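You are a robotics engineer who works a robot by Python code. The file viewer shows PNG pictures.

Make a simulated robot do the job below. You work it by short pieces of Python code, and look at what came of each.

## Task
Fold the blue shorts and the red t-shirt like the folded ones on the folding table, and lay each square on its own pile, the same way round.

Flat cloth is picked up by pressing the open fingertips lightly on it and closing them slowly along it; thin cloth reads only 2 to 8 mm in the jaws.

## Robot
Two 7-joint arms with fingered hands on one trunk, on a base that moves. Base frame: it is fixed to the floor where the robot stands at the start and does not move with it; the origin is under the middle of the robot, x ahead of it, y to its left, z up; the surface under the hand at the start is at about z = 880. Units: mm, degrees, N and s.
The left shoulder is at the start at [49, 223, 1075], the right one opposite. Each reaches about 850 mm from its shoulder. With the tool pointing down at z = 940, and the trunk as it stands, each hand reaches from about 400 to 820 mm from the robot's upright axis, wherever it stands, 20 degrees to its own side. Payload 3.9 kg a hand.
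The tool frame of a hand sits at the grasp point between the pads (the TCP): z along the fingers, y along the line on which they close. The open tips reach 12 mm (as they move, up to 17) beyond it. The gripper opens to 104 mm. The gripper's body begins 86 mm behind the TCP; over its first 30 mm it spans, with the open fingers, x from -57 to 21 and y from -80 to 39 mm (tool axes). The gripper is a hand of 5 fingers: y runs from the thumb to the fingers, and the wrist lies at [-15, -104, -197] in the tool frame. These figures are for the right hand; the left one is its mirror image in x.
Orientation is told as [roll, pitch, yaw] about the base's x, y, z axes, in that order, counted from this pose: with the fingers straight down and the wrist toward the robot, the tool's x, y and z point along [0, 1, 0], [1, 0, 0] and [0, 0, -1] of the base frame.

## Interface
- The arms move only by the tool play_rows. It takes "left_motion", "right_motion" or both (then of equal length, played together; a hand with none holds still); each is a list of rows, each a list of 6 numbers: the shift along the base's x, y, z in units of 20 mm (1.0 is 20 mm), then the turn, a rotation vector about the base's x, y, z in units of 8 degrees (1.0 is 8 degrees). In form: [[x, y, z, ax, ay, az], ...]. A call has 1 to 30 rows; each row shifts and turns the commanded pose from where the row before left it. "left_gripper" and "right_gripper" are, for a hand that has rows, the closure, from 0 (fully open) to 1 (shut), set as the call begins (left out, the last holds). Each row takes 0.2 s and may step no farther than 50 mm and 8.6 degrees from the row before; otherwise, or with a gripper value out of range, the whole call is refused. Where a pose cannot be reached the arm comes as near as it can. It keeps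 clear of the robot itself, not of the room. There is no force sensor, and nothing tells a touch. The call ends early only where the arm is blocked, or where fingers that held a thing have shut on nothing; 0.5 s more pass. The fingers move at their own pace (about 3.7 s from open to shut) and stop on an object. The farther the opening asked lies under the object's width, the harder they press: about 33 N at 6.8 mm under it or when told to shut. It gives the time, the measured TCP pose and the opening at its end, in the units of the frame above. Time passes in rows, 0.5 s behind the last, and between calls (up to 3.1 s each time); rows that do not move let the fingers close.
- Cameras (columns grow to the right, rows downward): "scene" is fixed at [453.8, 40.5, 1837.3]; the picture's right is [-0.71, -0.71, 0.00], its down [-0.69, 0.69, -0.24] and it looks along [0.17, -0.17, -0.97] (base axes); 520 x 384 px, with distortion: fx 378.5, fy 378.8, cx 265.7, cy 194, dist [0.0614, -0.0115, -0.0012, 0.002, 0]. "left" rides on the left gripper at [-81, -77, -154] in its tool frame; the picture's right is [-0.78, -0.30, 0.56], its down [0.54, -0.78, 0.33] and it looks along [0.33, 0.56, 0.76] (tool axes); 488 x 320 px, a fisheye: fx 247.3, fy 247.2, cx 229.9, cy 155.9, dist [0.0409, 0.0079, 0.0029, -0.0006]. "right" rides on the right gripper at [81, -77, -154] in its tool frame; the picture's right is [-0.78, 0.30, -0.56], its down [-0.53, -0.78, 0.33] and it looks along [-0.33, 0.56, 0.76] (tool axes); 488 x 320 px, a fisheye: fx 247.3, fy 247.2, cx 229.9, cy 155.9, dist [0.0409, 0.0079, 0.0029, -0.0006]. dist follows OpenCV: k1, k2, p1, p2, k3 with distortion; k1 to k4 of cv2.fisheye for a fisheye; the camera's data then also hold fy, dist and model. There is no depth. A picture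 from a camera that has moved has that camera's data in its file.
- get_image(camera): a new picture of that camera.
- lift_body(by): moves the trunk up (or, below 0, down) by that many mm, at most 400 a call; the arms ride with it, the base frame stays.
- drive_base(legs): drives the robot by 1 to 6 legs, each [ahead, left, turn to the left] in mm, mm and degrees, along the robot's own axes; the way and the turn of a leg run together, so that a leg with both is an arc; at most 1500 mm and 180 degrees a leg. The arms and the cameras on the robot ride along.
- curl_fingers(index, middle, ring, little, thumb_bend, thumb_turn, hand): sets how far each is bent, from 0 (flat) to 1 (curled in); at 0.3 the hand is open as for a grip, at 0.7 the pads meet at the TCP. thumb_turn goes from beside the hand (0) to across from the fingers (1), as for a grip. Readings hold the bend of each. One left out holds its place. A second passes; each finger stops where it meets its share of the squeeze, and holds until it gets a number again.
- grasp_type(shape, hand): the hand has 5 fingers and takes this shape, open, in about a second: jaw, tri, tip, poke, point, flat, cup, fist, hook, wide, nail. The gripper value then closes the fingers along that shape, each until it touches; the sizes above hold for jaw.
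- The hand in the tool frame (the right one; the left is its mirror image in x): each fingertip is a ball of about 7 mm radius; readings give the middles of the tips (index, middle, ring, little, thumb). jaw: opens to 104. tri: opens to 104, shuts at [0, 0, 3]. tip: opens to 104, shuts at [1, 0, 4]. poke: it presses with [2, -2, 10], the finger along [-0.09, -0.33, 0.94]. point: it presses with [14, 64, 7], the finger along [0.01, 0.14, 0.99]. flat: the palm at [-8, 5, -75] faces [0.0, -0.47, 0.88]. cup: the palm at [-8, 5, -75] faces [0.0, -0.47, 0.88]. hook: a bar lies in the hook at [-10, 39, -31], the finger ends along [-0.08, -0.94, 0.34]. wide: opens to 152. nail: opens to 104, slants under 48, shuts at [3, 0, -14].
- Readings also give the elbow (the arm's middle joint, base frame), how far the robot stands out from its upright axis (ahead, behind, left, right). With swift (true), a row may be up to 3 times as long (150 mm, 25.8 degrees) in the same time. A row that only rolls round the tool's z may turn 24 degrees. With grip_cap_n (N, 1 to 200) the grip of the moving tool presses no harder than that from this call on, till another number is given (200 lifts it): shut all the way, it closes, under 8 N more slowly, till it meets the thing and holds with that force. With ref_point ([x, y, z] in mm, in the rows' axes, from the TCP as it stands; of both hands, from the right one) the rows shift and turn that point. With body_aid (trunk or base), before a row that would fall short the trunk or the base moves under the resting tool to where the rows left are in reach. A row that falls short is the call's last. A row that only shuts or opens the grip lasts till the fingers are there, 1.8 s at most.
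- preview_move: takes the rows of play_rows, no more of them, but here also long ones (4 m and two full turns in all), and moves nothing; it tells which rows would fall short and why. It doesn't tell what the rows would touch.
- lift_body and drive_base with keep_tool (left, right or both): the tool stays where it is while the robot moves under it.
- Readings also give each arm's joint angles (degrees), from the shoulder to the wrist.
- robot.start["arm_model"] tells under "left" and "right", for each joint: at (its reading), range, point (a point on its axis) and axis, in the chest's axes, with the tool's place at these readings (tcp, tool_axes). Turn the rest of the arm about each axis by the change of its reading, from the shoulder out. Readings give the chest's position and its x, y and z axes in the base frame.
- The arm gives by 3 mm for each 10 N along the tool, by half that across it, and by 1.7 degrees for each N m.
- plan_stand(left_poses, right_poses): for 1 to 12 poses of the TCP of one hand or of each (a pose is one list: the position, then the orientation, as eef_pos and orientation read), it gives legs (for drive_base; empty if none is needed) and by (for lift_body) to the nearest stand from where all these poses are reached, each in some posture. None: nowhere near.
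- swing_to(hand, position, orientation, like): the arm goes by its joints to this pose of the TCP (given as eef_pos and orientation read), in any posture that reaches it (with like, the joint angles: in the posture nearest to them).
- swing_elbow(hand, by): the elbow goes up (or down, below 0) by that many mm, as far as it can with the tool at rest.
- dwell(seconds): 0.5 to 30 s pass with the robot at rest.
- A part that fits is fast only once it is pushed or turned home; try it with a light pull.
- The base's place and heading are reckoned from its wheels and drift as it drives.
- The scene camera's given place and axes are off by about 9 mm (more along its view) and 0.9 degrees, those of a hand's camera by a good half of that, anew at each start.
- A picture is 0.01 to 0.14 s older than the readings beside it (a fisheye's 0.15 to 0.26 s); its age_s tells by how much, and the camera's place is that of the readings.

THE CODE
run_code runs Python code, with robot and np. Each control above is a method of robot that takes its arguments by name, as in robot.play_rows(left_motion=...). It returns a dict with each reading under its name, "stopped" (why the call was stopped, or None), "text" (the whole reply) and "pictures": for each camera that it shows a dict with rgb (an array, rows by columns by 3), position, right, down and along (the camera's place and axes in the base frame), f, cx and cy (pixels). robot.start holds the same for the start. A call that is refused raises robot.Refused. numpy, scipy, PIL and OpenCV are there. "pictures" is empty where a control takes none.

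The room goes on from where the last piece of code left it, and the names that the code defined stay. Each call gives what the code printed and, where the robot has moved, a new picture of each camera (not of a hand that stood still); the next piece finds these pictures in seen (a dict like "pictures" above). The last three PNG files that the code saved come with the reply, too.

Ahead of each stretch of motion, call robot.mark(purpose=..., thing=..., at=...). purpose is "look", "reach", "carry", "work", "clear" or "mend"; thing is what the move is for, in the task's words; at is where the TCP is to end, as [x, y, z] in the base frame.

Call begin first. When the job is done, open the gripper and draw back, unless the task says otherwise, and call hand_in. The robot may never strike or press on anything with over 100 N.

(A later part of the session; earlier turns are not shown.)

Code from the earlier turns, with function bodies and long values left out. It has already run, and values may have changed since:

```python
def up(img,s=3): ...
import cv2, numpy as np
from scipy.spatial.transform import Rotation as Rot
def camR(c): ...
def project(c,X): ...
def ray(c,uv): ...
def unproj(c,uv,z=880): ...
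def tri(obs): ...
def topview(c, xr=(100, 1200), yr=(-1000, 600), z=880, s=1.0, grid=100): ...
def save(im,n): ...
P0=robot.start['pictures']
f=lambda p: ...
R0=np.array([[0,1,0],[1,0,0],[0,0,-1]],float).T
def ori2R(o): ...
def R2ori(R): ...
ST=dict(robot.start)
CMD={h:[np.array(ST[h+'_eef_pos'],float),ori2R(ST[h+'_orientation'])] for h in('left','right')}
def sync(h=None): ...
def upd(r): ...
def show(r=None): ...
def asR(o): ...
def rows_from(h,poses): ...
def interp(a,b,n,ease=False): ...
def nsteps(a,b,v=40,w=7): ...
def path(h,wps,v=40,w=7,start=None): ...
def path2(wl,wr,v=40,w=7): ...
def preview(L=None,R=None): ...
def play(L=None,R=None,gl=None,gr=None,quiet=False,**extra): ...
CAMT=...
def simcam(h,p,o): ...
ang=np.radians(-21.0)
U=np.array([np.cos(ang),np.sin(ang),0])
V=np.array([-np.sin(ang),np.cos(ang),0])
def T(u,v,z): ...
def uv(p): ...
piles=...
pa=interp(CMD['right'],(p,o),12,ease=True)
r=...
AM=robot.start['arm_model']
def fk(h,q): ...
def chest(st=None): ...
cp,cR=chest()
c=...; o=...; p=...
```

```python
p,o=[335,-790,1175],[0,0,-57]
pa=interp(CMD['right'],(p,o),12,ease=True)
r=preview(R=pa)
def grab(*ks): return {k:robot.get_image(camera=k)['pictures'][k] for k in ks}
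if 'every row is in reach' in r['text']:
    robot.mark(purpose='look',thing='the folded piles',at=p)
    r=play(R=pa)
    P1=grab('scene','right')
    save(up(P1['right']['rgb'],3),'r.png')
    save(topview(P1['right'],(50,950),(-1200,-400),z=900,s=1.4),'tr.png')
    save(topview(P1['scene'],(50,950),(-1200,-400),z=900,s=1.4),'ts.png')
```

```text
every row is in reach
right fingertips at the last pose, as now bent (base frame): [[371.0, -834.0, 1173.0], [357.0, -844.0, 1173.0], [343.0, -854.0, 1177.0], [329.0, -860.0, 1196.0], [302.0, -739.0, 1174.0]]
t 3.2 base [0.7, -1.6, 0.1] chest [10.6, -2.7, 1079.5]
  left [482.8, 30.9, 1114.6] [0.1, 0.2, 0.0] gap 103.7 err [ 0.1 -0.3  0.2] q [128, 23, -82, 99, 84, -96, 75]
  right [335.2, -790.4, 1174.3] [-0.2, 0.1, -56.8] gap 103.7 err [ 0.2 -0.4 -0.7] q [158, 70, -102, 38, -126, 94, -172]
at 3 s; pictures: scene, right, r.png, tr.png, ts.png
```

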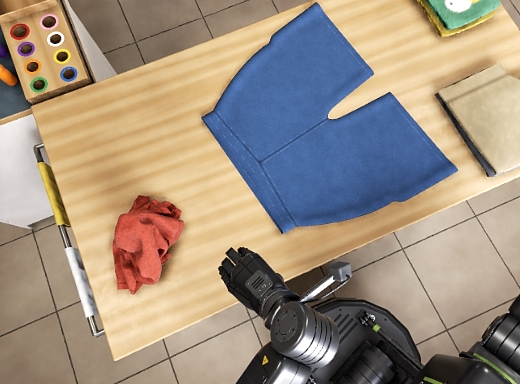

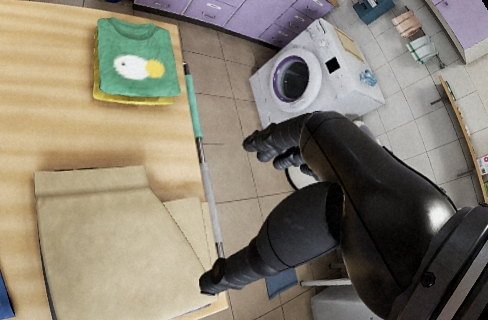

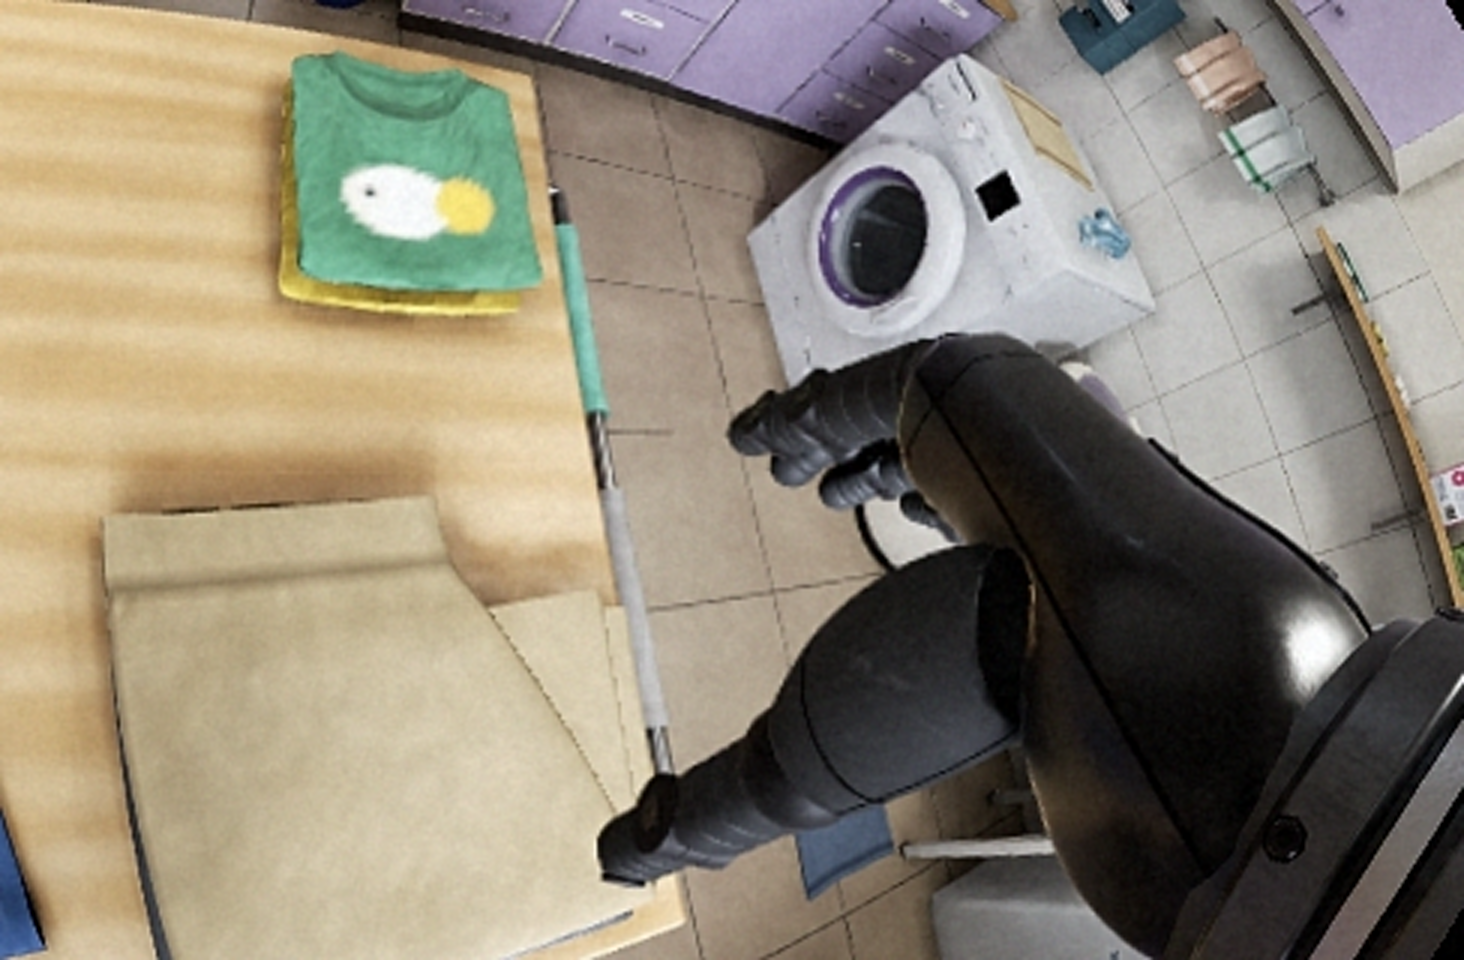

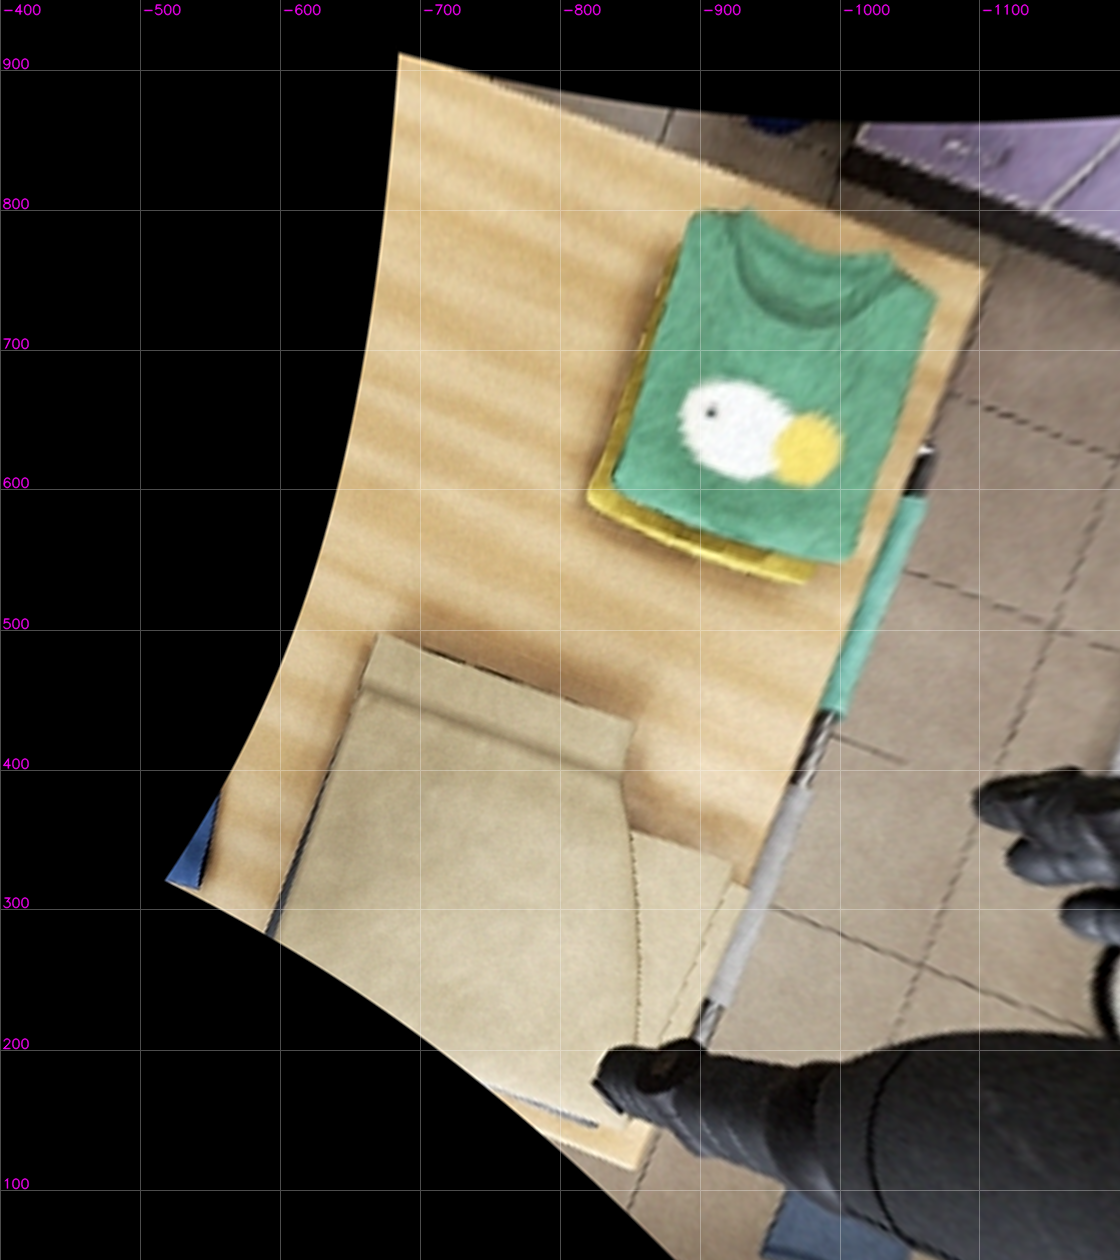

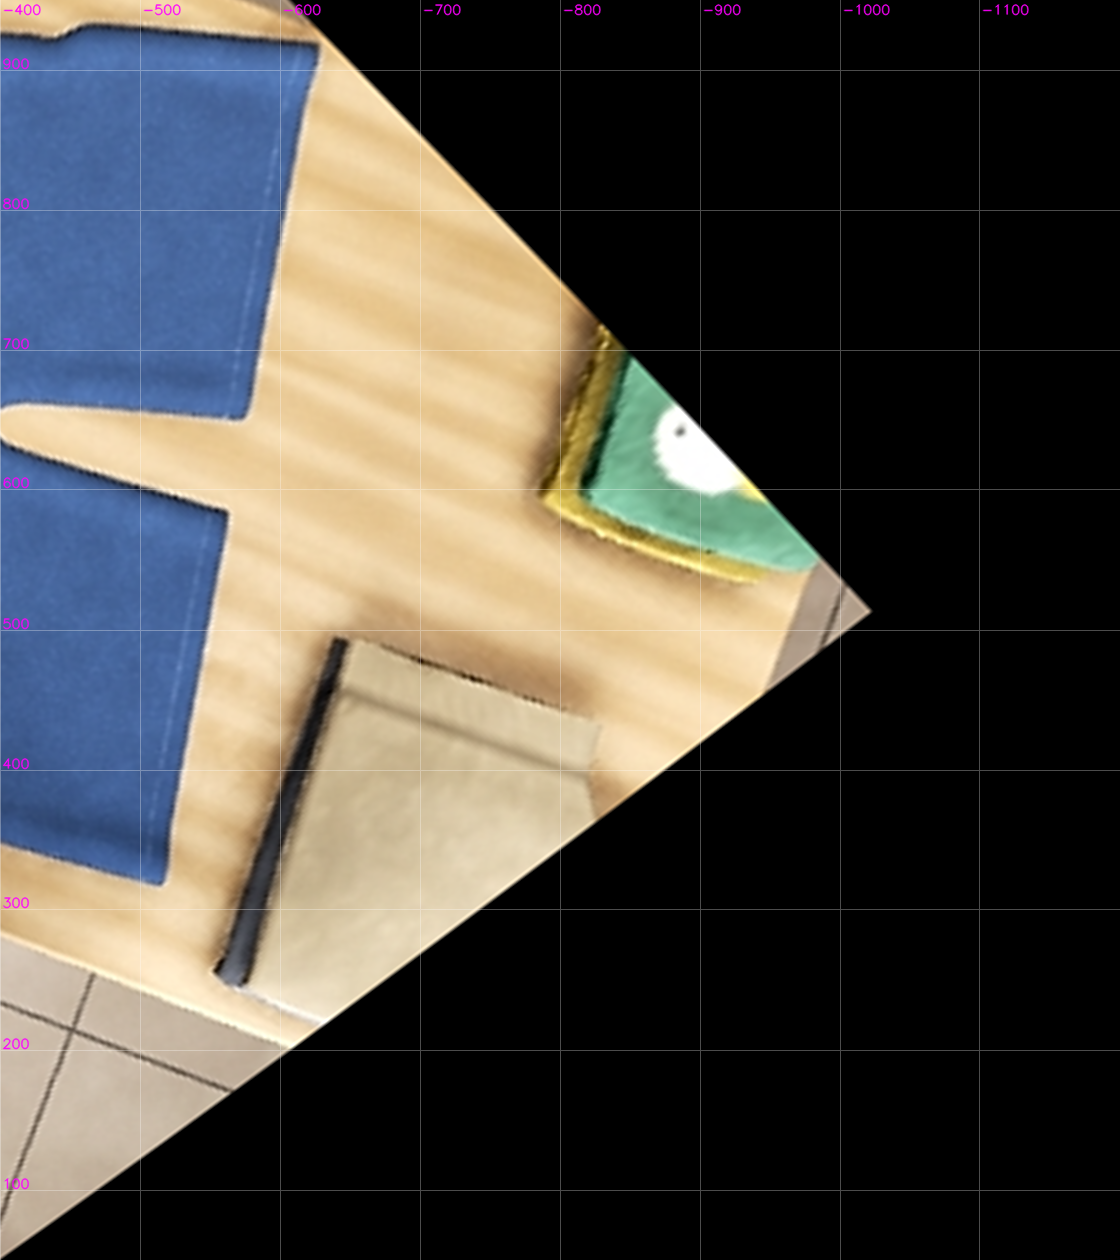

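```python
def ps(L=None,R=None):
    kw={}
    if L: kw['left_poses']=[[float(x) for x in p] for p in L]
    if R: kw['right_poses']=[[float(x) for x in p] for p in R]
    r=robot.plan_stand(**kw); return r.get('legs'),r.get('by')
for pitch in (0,-20,-40):
  for u in (800,850,900,950,1000,1050,1100):
    L=[list(T(u,150,890))+[0,pitch,-21]]; R=[list(T(u,-250,890))+[0,pitch,-21]]
    l,b=ps(L,R)
    print(pitch,u,l,b, None if not l else uv(l[0][:2]).round(0))
```

```text
0 800 [[150.0, -75.0, 0.0], [0.0, 0.0, -15.0]] 0.0 [167. -16.]
0 850 [[150.0, -75.0, 0.0], [0.0, 0.0, -15.0]] -100.0 [167. -16.]
0 900 [[150.0, -75.0, 0.0], [0.0, 0.0, -15.0]] -100.0 [167. -16.]
0 950 None None None
0 1000 [[1200.0, -675.0, 0.0], [0.0, 0.0, -30.0]] 100.0 [1362. -200.]
0 1050 [[1200.0, -675.0, 0.0], [0.0, 0.0, -15.0]] 100.0 [1362. -200.]
0 1100 [[1200.0, -675.0, 0.0]] 100.0 [1362. -200.]
-20 800 [[150.0, -75.0, 0.0]] 0.0 [167. -16.]
-20 850 [[150.0, -75.0, 0.0], [0.0, 0.0, -15.0]] 0.0 [167. -16.]
-20 900 [[150.0, -75.0, 0.0], [0.0, 0.0, -15.0]] -100.0 [167. -16.]
-20 950 [[150.0, -75.0, 0.0], [0.0, 0.0, -15.0]] -100.0 [167. -16.]
-20 1000 None None None
-20 1050 None None None
-20 1100 [[1200.0, -675.0, 0.0], [0.0, 0.0, -15.0]] 100.0 [1362. -200.]
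-40 800 [[75.0, -75.0, 0.0]] -100.0 [ 97. -43.]
-40 850 [[150.0, -75.0, 0.0]] -100.0 [167. -16.]
-40 900 [[150.0, 0.0, 0.0], [0.0, 0.0, -15.0]] -100.0 [140.  54.]
-40 950 [[150.0, -75.0, 0.0], [0.0, 0.0, -15.0]] -100.0 [167. -16.]
-40 1000 [[150.0, -75.0, 0.0], [0.0, 0.0, -15.0]] -100.0 [167. -16.]
-40 1050 None None None
-40 1100 None None None
at 3 s; pictures: scene
```

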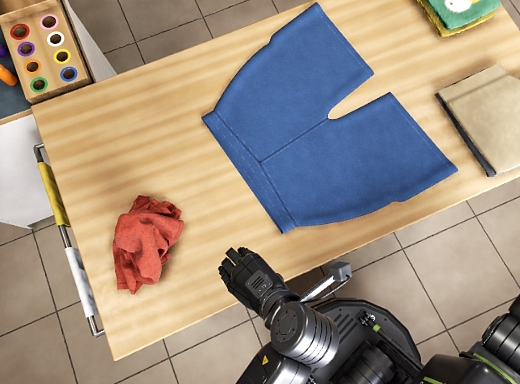

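```python
from scipy.optimize import least_squares
def tips(h,st=None):
    st=st or ST
    return np.array(st[h+'_eef_pos'])+np.array(st[h+'_fingertips'])@ori2R(st[h+'_orientation']).T
CAL={k:np.zeros(6) for k in('scene','left','right')}
def which(c):
    return c.get('name')
def corr(c,name,x=None):
    x=CAL[name] if x is None else x
    d=dict(c); R=camR(c)
    d['position']=c['position']+R.T@x[:3]
    Rn=Rot.from_rotvec(np.radians(x[3:])).as_matrix()@R
    d['right'],d['down'],d['along']=Rn; return d
S0=('scene',P0['scene']);R0c=('right',P0['right']);L0c=('left',P0['left']);R1c=('right',P1['right'])
FEAT=[ # (obs list, height above table or None)
([(S0,(782,487)),(R0c,(409,109)),(L0c,(1043,190))],6),
([(S0,(984,352)),(R0c,(647,335)),(L0c,(1339,45))],4),
([(S0,(848,701)),(R0c,(112,176)),(L0c,(1084,494))],None),
([(S0,(605,352)),(L0c,(866,68))],4),
([(S0,(1373,513)),(R0c,(627,927)),(R1c,(45,947))],4),
([(S0,(1171,276)),(R0c,(814,550))],4),
([(S0,(950,6)),(R0c,(927,299))],4),
([(S0,(1497,191)),(R1c,(433,496)),(R0c,(1008,857))],None),
([(S0,(1350,8)),(R1c,(371,191))],None),
([(S0,(1324,108)),(R1c,(282,293))],None),
([(S0,(886,680)),(L0c,(1158,476)),(R0c,(150,222))],None),
]
st0=robot.start
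KNOWN=[(S0,(1384,526),tips('right',st0)[4]),(S0,(1244,421),tips('right',st0)[0]),
(R0c,(622,860),tips('right',st0)[4]),(R0c,(750,432),tips('right',st0)[0]),
(L0c,(745,828),tips('left',st0)[4]),(L0c,(625,420),tips('left',st0)[0])]
for (n,c),p,X in KNOWN: print(n,p,((project(c,X)+0.5)*3-0.5).round(0))
ZT_prior=(880,8)
def BA(verbose=True):
    global ZT
    names=['scene','left','right']
    X0=[tri([(c,f(p)) for (n,c),p in o])[0] for o,_ in FEAT]
    def res(x):
        cal={n:x[6*i:6*i+6] for i,n in enumerate(names)}; zt=x[18]; X=x[19:].reshape(-1,3); r=[]
        for (o,hh),Xi in zip(FEAT,X):
            for (n,c),p in o: r+=list((project(corr(c,n,cal[n]),Xi)-f(p))/0.7)
            if hh is not None: r.append((Xi[2]-zt-hh)/2)
        for (n,c),p,Xk in KNOWN: r+=list((project(corr(c,n,cal[n]),Xk)-f(p))/(0.8 if n=='scene' else 2.0))
        r+=list(cal['scene']/[6,6,10,.6,.6,.6])+list(cal['left']/[3,3,4,.35,.35,.35])+list(cal['right']/[3,3,4,.35,.35,.35])+[(zt-ZT_prior[0])/ZT_prior[1]]
        return np.array(r)
    s=least_squares(res,np.r_[np.zeros(18),880,np.ravel(X0)],loss='soft_l1')
    for i,n in enumerate(names): CAL[n]=s.x[6*i:6*i+6]
    ZT=s.x[18]
    if verbose:
        print({k:v.round(2).tolist() for k,v in CAL.items()},'ZT',ZT.round(1),'rms',np.sqrt(np.mean(s.fun**2)).round(2))
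        for X in s.x[19:].reshape(-1,3): print(X.round(0),uv(X).round(0))
BA()
SC=corr(P0['scene'],'scene')
for n,p in [('NL',(344,1083)),('FL',(96,320)),('near1',(1000,772)),('near2',(1400,597)),('far1',(500,173)),('far2',(900,20)),('R1',(1510,8)),('R2',(1555,85))]:
    X=unproj(SC,f(p),ZT)[0]; print(n,X.round(0),uv(X).round(0))
RC=corr(P1['right'],'right')
for n,p in [('FR',(531,74)),('NR',(685,920))]:
    X=unproj(RC,f(p),ZT)[0]; print(n,X.round(0),uv(X).round(0))
```

```text
scene (1384, 526) [1392.  514.]
scene (1244, 421) [1248.  405.]
right (622, 860) [607. 825.]
right (750, 432) [729. 425.]
left (745, 828) [771. 823.]
left (625, 420) [653. 424.]
{'scene': [-1.48, -1.44, -13.27, -0.31, -0.0, 0.46], 'left': [6.01, -0.17, 1.01, -0.17, -0.21, -0.06], 'right': [-3.83, -1.93, 2.66, -0.47, 0.49, 0.31]} ZT 879.9 rms 0.7
[ 702. -182.  886.] [720.  82.]
[ 664. -408.  884.] [ 766. -143.]
[524. -88. 893.] [520. 106.]
[ 909. -159.  884.] [906. 177.]
[ 318. -537.  884.] [ 490. -387.]
[ 594. -586.  884.] [ 765. -334.]
[ 942. -651.  884.] [1113. -270.]
[ 441. -851.  895.] [ 717. -636.]
[ 658. -899.  906.] [ 937. -604.]
[ 609. -820.  883.] [ 862. -547.]
[ 513. -124.  891.] [524.  68.]
NL [591. 403. 880.] [407. 588.]
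FL [1256.  153.  880.] [1118.  593.]
near1 [ 392. -138.  880.] [416.  11.]
near2 [ 255. -494.  880.] [ 415. -370.]
far1 [1118. -213.  880.] [1120.  202.]
far2 [ 968. -608.  880.] [1122. -220.]
R1 [  554. -1030.   880.] [ 887. -763.]
R2 [ 471. -991.  880.] [ 795. -756.]
FR [  786. -1117.   880.] [1134. -761.]
NR [ 115. -861.  880.] [ 416. -762.]
at 3 s; pictures: none, as the robot has not moved
```

```python
def tview(c,ur=(350,1170),vr=(-820,650),z=None,s=1.0,grid=100):
    z=ZT+3 if z is None else z
    us=ur[1]-np.arange(int((ur[1]-ur[0])*s))/s; vs=vr[1]-np.arange(int((vr[1]-vr[0])*s))/s
    Vv,Uu=np.meshgrid(vs,us); X=Uu[...,None]*U+Vv[...,None]*V; X[...,2]=z
    p=project(c,X).astype(np.float32)
    im=cv2.remap(np.ascontiguousarray(c['rgb']),p[...,0],p[...,1],cv2.INTER_CUBIC)
    if grid:
        ov=im.copy()
        xs=range(int(np.ceil(ur[0]/grid)*grid),int(ur[1])+1,grid); ys=range(int(np.ceil(vr[0]/grid)*grid),int(vr[1])+1,grid)
        for x in xs: r=int((ur[1]-x)*s); cv2.line(ov,(0,r),(im.shape[1],r),(255,255,255),1)
        for y in ys: q=int((vr[1]-y)*s); cv2.line(ov,(q,0),(q,im.shape[0]),(255,255,255),1)
        im=cv2.addWeighted(ov,0.25,im,0.75,0)
        for x in xs: r=int((ur[1]-x)*s); cv2.putText(im,str(x),(2,r-2),0,0.45,(255,0,255),1,cv2.LINE_AA)
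        for y in ys: q=int((vr[1]-y)*s); cv2.putText(im,str(y),(q+2,14),0,0.45,(255,0,255),1,cv2.LINE_AA)
    return im
save(tview(corr(P1['scene'],'scene')),'ts.png')
save(tview(RC,(380,1160),(-820,-340),z=900,s=1.6,grid=50),'tr.png')
save(tview(RC,(-500,2500),(-2800,0),z=0,s=0.4,grid=200),'tf.png')
for yaw in (0,45,90,135,180):
    cen=np.array([980,-650]); d=np.array([np.cos(np.radians(yaw)),np.sin(np.radians(yaw))]); lft=np.array([-d[1],d[0]])
    L=[list(T(*(cen+lft*110),920))+[0,0,yaw-21-20]]; R=[list(T(*(cen-lft*110),920))+[0,0,yaw-21+20]]
    l,b=ps(L,R); print(yaw,l,b,None if not l else uv(l[0][:2]).round(0))
```

```text
0 [[150.0, -1200.0, 0.0]] 0.0 [  570. -1067.]
45 [[75.0, -1125.0, 0.0], [0.0, 0.0, 15.0]] -100.0 [  473. -1023.]
90 [[225.0, -1200.0, 0.0], [0.0, 0.0, 30.0]] 0.0 [  640. -1040.]
135 [[375.0, -1200.0, 0.0], [0.0, 0.0, 30.0]] 0.0 [ 780. -986.]
180 None None None
at 3 s; pictures: scene, ts.png, tr.png, tf.png
```

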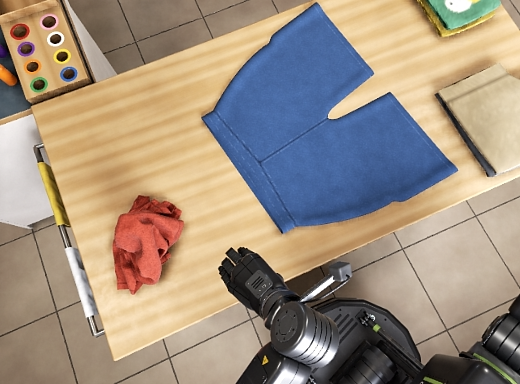

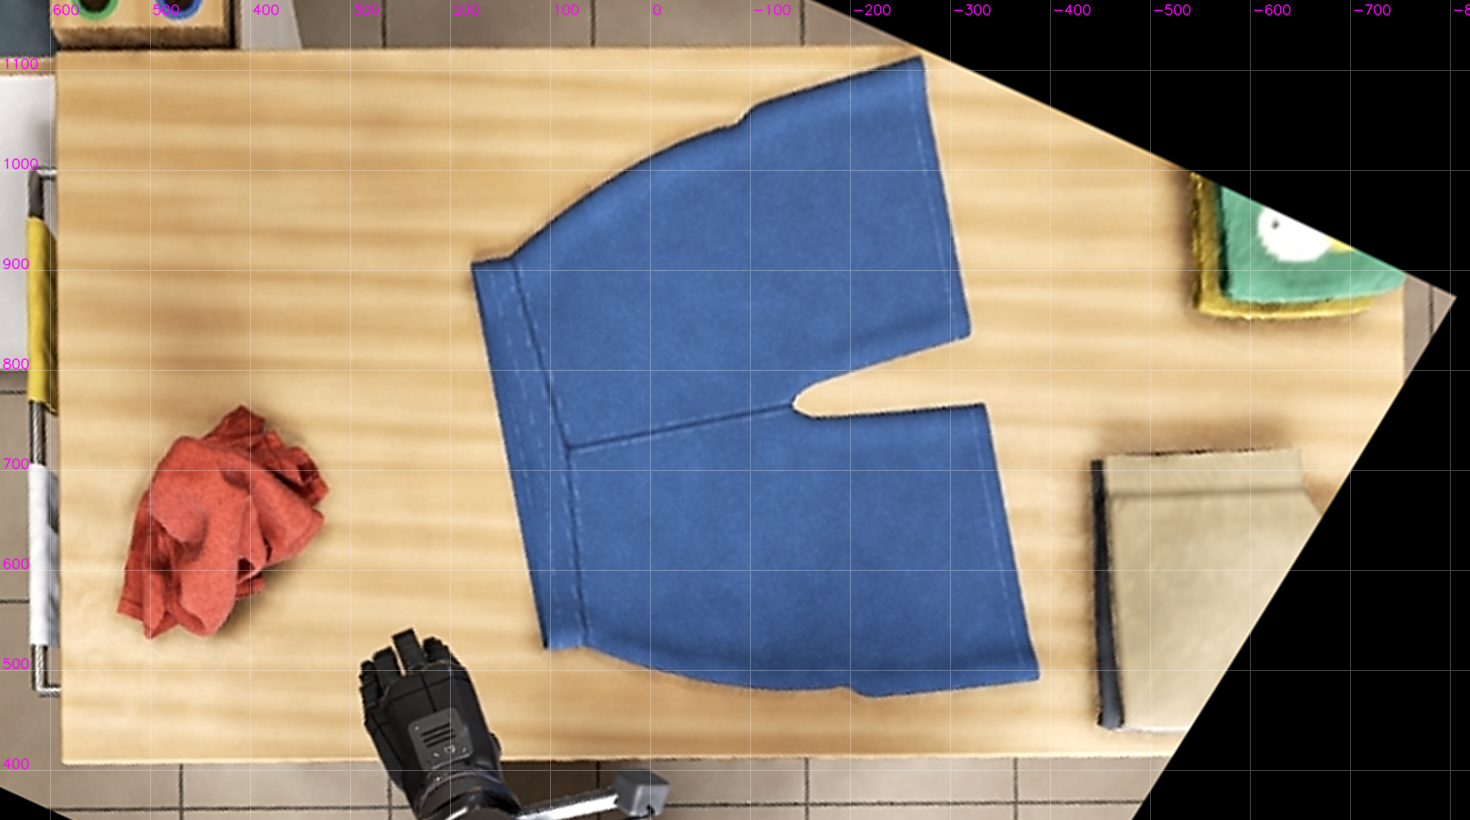

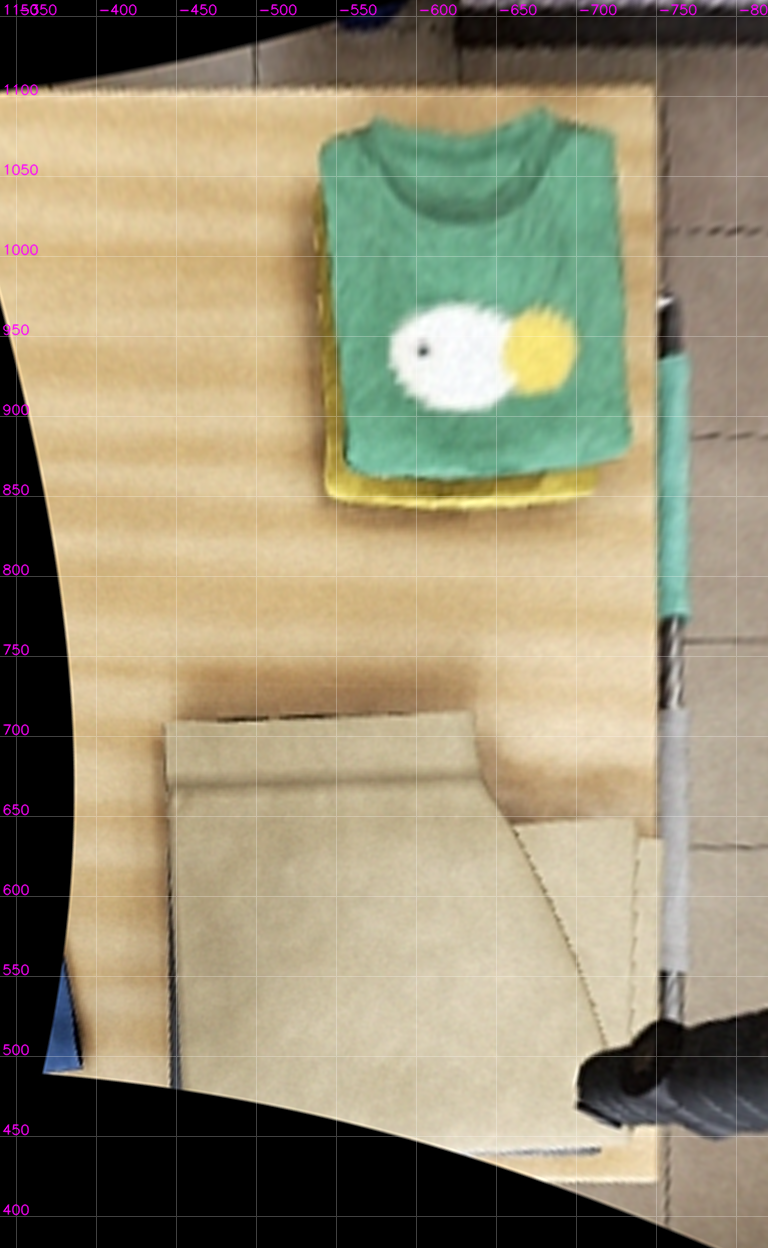

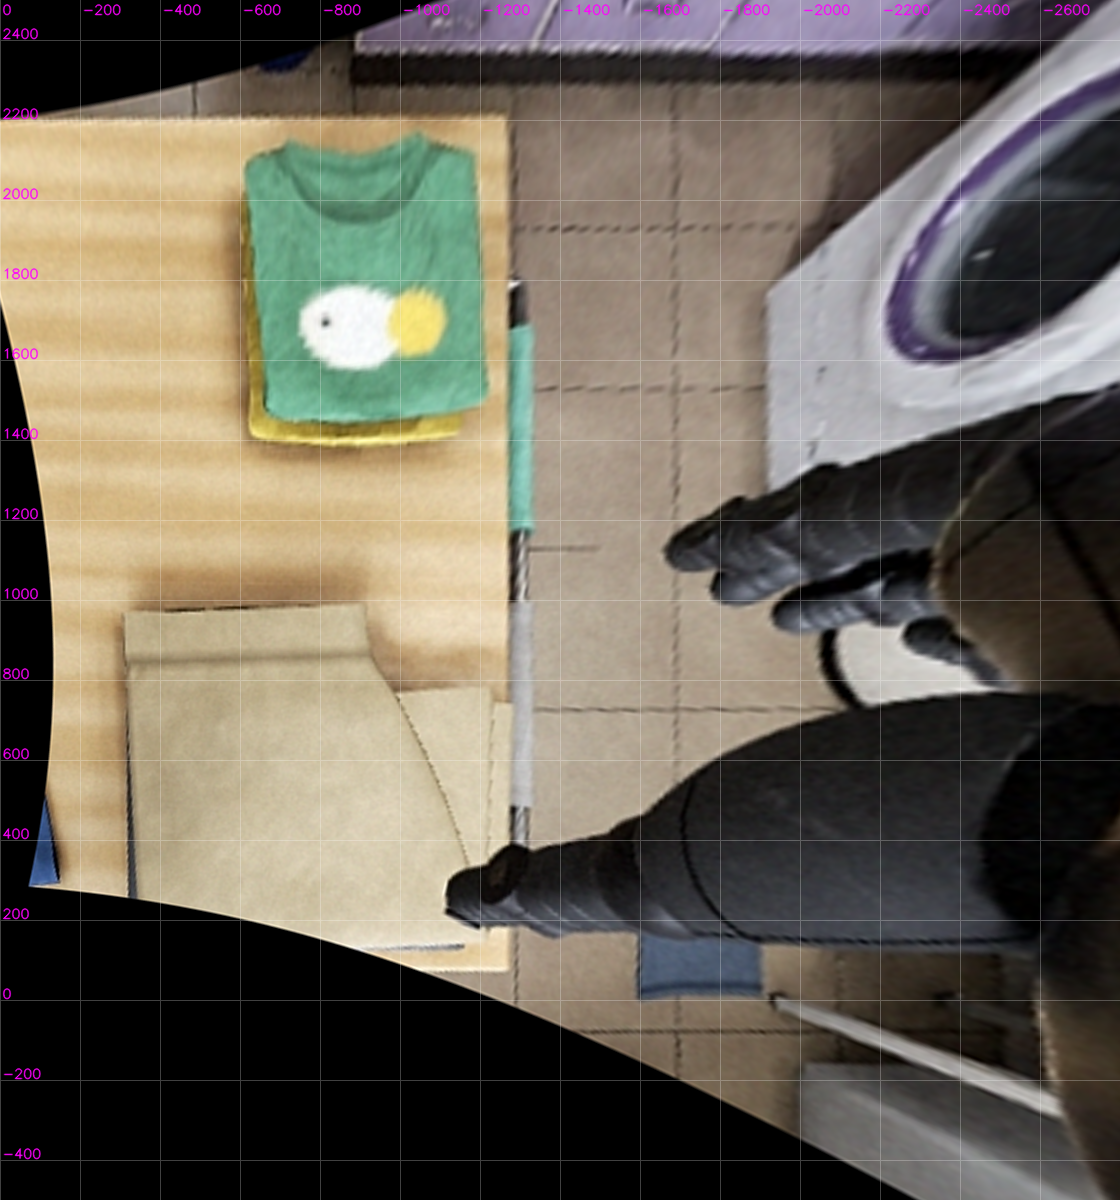

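```python
RNG=np.array(AM['left']['range'])
def ik(h,p,R,q0,it=60,pull=None):
    q=np.array(q0,float)
    for k in range(it):
        P,Q,pts,ax=fk(h,q)
        e=np.r_[(p-P)/300,Rot.from_matrix(R@Q.T).as_rotvec()]
        J=np.vstack([(np.cross(ax,P-pts)/300).T,ax.T])
        mid=RNG.mean(1); half=(RNG[:,1]-RNG[:,0])/2; x=(q-mid)/half
        W=1/(1+8*np.abs(x)**8)
        Jp=(W[:,None]*J.T)@np.linalg.inv(J@(W[:,None]*J.T)+1e-3*np.eye(6))
        g=-0.5*x**5*(k<it-10)
        dq=Jp@e+(np.eye(7)-Jp@J)@g
        dq*=min(1,0.35/np.abs(dq).max()) if np.abs(dq).max()>0 else 1
        q=np.clip(q+np.degrees(dq),RNG[:,0],RNG[:,1])
    P,Q,pts,_=fk(h,q)
    return q,np.linalg.norm(p-P),np.degrees(Rot.from_matrix(R@Q.T).magnitude()),pts
def Rz(a): return Rot.from_euler('z',a,degrees=True).as_matrix()
CH0=(np.array([10.,0,1079.7]),Rot.from_euler('y',7.87,degrees=True).as_matrix())
def chest_at(u0,v0,hd,dz=0,ch=None):
    ch=ch or CH0; Z=Rz(hd-21); return T(u0,v0,dz)+Z@ch[0],Z@ch[1]
def TO(yaw=0,pitch=0,roll=0): return ori2R([roll,pitch,yaw-21])
def test(h,ch,poses,q0=None,pr=True):
    q=q0 if q0 is not None else [60,45,-40,90,70,-60,40]; out=[]
    for p,R in poses:
        q,e,a,pts=ik(h,ch[1].T@(np.asarray(p)-ch[0]),ch[1].T@asR(R),q)
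        m=np.minimum(q-RNG[:,0],RNG[:,1]-q); el=ch[1]@pts[3]+ch[0]
        if pr: print(h[0],uv(p).round(0),round(p[2]),'e',round(e),round(a),'q',q.round().astype(int).tolist(),'marg',round(m.min()),'elb',uv(el).round(0),round(el[2]))
        out.append((q,e,a,m.min()))
    return out
for u0,dz in[(60,0),(60,100),(100,100),(100,180)]:
    print(u0,dz); ch=chest_at(u0,-150,0,dz)
    test('right',ch,[(T(510,-360,893),TO(0)),(T(400,-380,1150),TO(0)),(T(550,-380,1180),TO(-10)),(T(830,-430,900),TO(-15))])
    test('left',ch,[(T(535,85,893),TO(0)),(T(535,80,1060),TO(0)),(T(810,50,900),TO(-15))])
```

```text
60 0
r [ 510. -360.] 893 e 0 0 q [97, 62, -86, 131, 57, -80, 72] marg 13 elb [ 281. -651.] 1075
r [ 400. -380.] 1150 e 0 0 q [148, 62, -84, 124, 105, -101, 64] marg 14 elb [ 216. -652.] 1208
r [ 550. -380.] 1180 e 0 0 q [143, 46, -95, 96, 92, -95, 57] marg 20 elb [ 278. -594.] 1247
r [ 830. -430.] 900 e 0 0 q [95, 18, -68, 30, 54, -64, 28] marg 28 elb [ 426. -453.] 1065
l [535.  85.] 893 e 0 0 q [94, 63, -82, 126, 58, -78, 65] marg 18 elb [274. 358.] 1065
l [535.  80.] 1060 e 0 0 q [127, 58, -89, 115, 83, -86, 58] marg 29 elb [277. 341.] 1168
l [810.  50.] 900 e 0 0 q [92, 19, -66, 40, 67, -63, 3] marg 38 elb [423. 166.] 1051
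60 100
r [ 510. -360.] 893 e 0 0 q [70, 60, -76, 129, 38, -76, 71] marg 15 elb [ 270. -646.] 1096
r [ 400. -380.] 1150 e 0 0 q [135, 70, -84, 140, 95, -94, 70] marg 4 elb [ 212. -672.] 1257
r [ 550. -380.] 1180 e 0 0 q [132, 53, -95, 111, 84, -90, 66] marg 25 elb [ 285. -621.] 1296
r [ 830. -430.] 900 e 0 0 q [86, 15, -66, 25, 50, -54, 29] marg 23 elb [ 424. -441.] 1116
l [535.  85.] 893 e 0 0 q [68, 61, -72, 124, 41, -73, 65] marg 20 elb [263. 352.] 1091
l [535.  80.] 1060 e 0 0 q [109, 61, -87, 124, 69, -81, 63] marg 20 elb [279. 353.] 1210
l [810.  50.] 900 e 0 0 q [83, 18, -63, 37, 63, -54, 1] marg 35 elb [417. 157.] 1100
100 100
r [ 510. -360.] 893 e 0 0 q [68, 64, -77, 137, 35, -79, 75] marg 7 elb [ 293. -656.] 1099
r [ 400. -380.] 1150 e 6 1 q [138, 72, -80, 144, 101, -96, 74] marg 0 elb [ 236. -677.] 1255
r [ 550. -380.] 1180 e 0 0 q [136, 56, -95, 118, 86, -92, 70] marg 23 elb [ 305. -633.] 1296
r [ 830. -430.] 900 e 0 0 q [81, 28, -69, 52, 47, -62, 42] marg 50 elb [ 436. -509.] 1099
l [535.  85.] 893 e 0 0 q [65, 65, -71, 132, 38, -75, 69] marg 12 elb [282. 364.] 1095
l [535.  80.] 1060 e 0 0 q [112, 65, -87, 132, 71, -83, 67] marg 12 elb [299. 364.] 1212
l [810.  50.] 900 e 0 0 q [79, 28, -66, 58, 60, -57, 14] marg 51 elb [434. 210.] 1087
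100 180
r [ 510. -360.] 893 e 0 0 q [43, 58, -64, 130, 21, -74, 70] marg 14 elb [ 262. -641.] 1107
r [ 400. -380.] 1150 e 62 11 q [121, 79, -81, 144, 85, -90, 76] marg 0 elb [ 221. -689.] 1291
r [ 550. -380.] 1180 e 0 0 q [124, 60, -94, 126, 76, -88, 76] marg 18 elb [ 311. -645.] 1334
r [ 830. -430.] 900 e 0 0 q [74, 24, -66, 44, 42, -53, 41] marg 42 elb [ 433. -487.] 1140
l [535.  85.] 893 e 0 0 q [43, 60, -61, 125, 25, -70, 65] marg 19 elb [259. 349.] 1113
l [535.  80.] 1060 e 0 0 q [92, 66, -83, 134, 55, -79, 70] marg 10 elb [298. 367.] 1241
l [810.  50.] 900 e 0 0 q [72, 24, -64, 51, 57, -49, 10] marg 47 elb [428. 191.] 1128
at 3 s; pictures: none, as the robot has not moved
```

```python
def base(): return np.array(ST['robot x, y, heading'],float)
def leg_to(u0,v0,hd):
    b=base(); tgt=T(u0,v0,0); th=((hd-21)-b[2]+180)%360-180
    d=Rz(-b[2])@(tgt-np.array([b[0],b[1],0])); t=np.radians(th)
    k=1 if abs(t)<1e-6 else np.sin(t/2)/(t/2)
    d=Rz(-th/2)@d/k
    return [float(d[0]),float(d[1]),float(th)]
def drive(legs,**kw):
    r=upd(robot.drive_base(legs=legs,**kw)); sync(); show(r); b=base(); print('  stand uv',uv(b[:2]).round(1),round(b[2]+21,1)); return r
def prebase(p,R,u0,v0,hd):
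    # pose now that becomes (p,R) once the base stands at (u0,v0,hd)
    b=base(); Z=Rz(b[2]-(hd-21)); return Z@(np.asarray(p)-T(u0,v0,0))+np.array([b[0],b[1],0]),Z@asR(R)
stand=(65,-150,0)
gL=(T(540,88,985),TO(0)); gR=(T(506,-358,985),TO(5))
pL=prebase(*gL,*stand); pR=prebase(*gR,*stand)
print(pL[0],pR[0],leg_to(*stand))
robot.mark(purpose='reach',thing='blue shorts',at=gL[0].round().tolist())
r=play(L=interp(CMD['left'],pL,7,ease=True),gl=0.3)
print(ST['left_fingertips'],ST['left_bend'])
robot.mark(purpose='reach',thing='blue shorts',at=gR[0].round().tolist())
r=upd(robot.swing_to(hand='right',position=pR[0].tolist(),orientation=R2ori(pR[1]).tolist(),like=[110,62,-86,125,70,-84,68])); sync('right'); show(r)
r=drive([leg_to(*stand)])
```

```text
[475.28388838 237.22866848 985.        ] [ 442.06235662 -208.82999339  985.        ] [35.659752261775765, -158.8148133484679, -21.099999999999994]
t 6.0 base [0.7, -1.6, 0.1] chest [10.2, -1.5, 1079.4]
  left [474.7, 238.0, 986.5] [0.1, 0.2, 0.0] gap 73.7 err [-0.6  0.8  1.5] q [113, 62, -86, 122, 74, -83, 60]
  right [334.5, -790.2, 1174.8] [-0.2, 0.0, -56.8] gap 103.7 err [-0.5 -0.2 -0.2] q [158, 70, -102, 37, -126, 94, -173]
[[-6.1, 42.7, 4.3], [10.9, 43.1, 3.8], [27.5, 44.2, 0.4], [43.5, 45.7, -14.3], [0.9, -44.3, 3.1]] [0.42, 0.42, 0.42, 0.43, 0.41, 0.99]
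t 13.9 base [0.7, -1.6, 0.1] chest [11.0, 0.1, 1078.8]
  left [475.2, 239.5, 985.9] [0.0, 0.2, 0.0] gap 73.7 err [-0.1  2.3  0.9] q [115, 63, -87, 122, 74, -82, 60]
  right [442.3, -208.8, 985.1] [0.0, 0.2, 4.9] gap 103.7 err [0. 0. 0.] q [111, 62, -82, 129, 75, -85, 62]
t 16.0 base [7.2, -159.5, -21.3] chest [16.5, -164.2, 1078.8]
  left [536.2, -113.0, 985.9] [0.1, 0.2, -21.7] gap 73.7 err [0. 0. 0.] q [115, 62, -87, 122, 74, -82, 60]
  right [340.4, -517.4, 984.7] [0.1, 0.2, -16.7] gap 103.7 err [0. 0. 0.] q [111, 62, -82, 129, 75, -85, 62]
  stand uv [  63.9 -146.3] -0.3
at 16 s; pictures: scene, right, left
```

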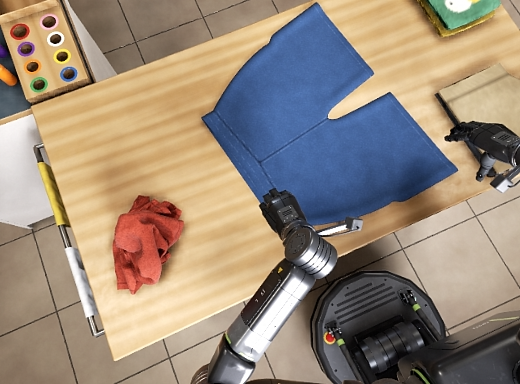

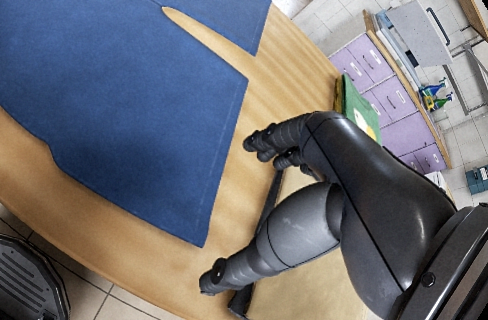

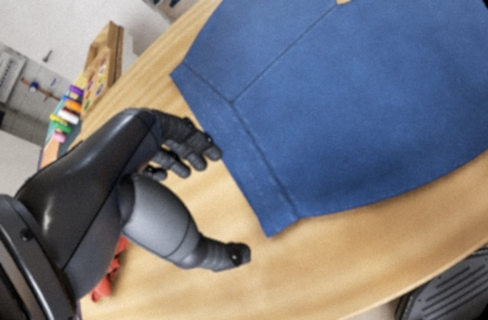

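```python
def G(*ks):
    ks=ks or ('scene','left','right')
    return {k:corr(robot.get_image(camera=k)['pictures'][k],k) for k in ks}
def mark_pts(im,pts,ur,vr,s,col=(255,255,0)):
    for p in pts:
        a=uv(p) if len(p)==3 else p
        cv2.circle(im,(int(round((vr[1]-a[1])*s)),int(round((ur[1]-a[0])*s))),4,col,1,cv2.LINE_AA)
    return im
P2=G()
a=tview(P2['left'],(400,950),(-200,250),s=1.6,grid=50); b=tview(P2['right'],(400,950),(-550,-100),s=1.6,grid=50)
save(np.hstack([a,b]),'t.png')
save(up(P2['right']['rgb'],3),'r.png'); save(up(P2['left']['rgb'],3),'l.png')
```

```text
at 16 s; pictures: t.png, r.png, l.png
```

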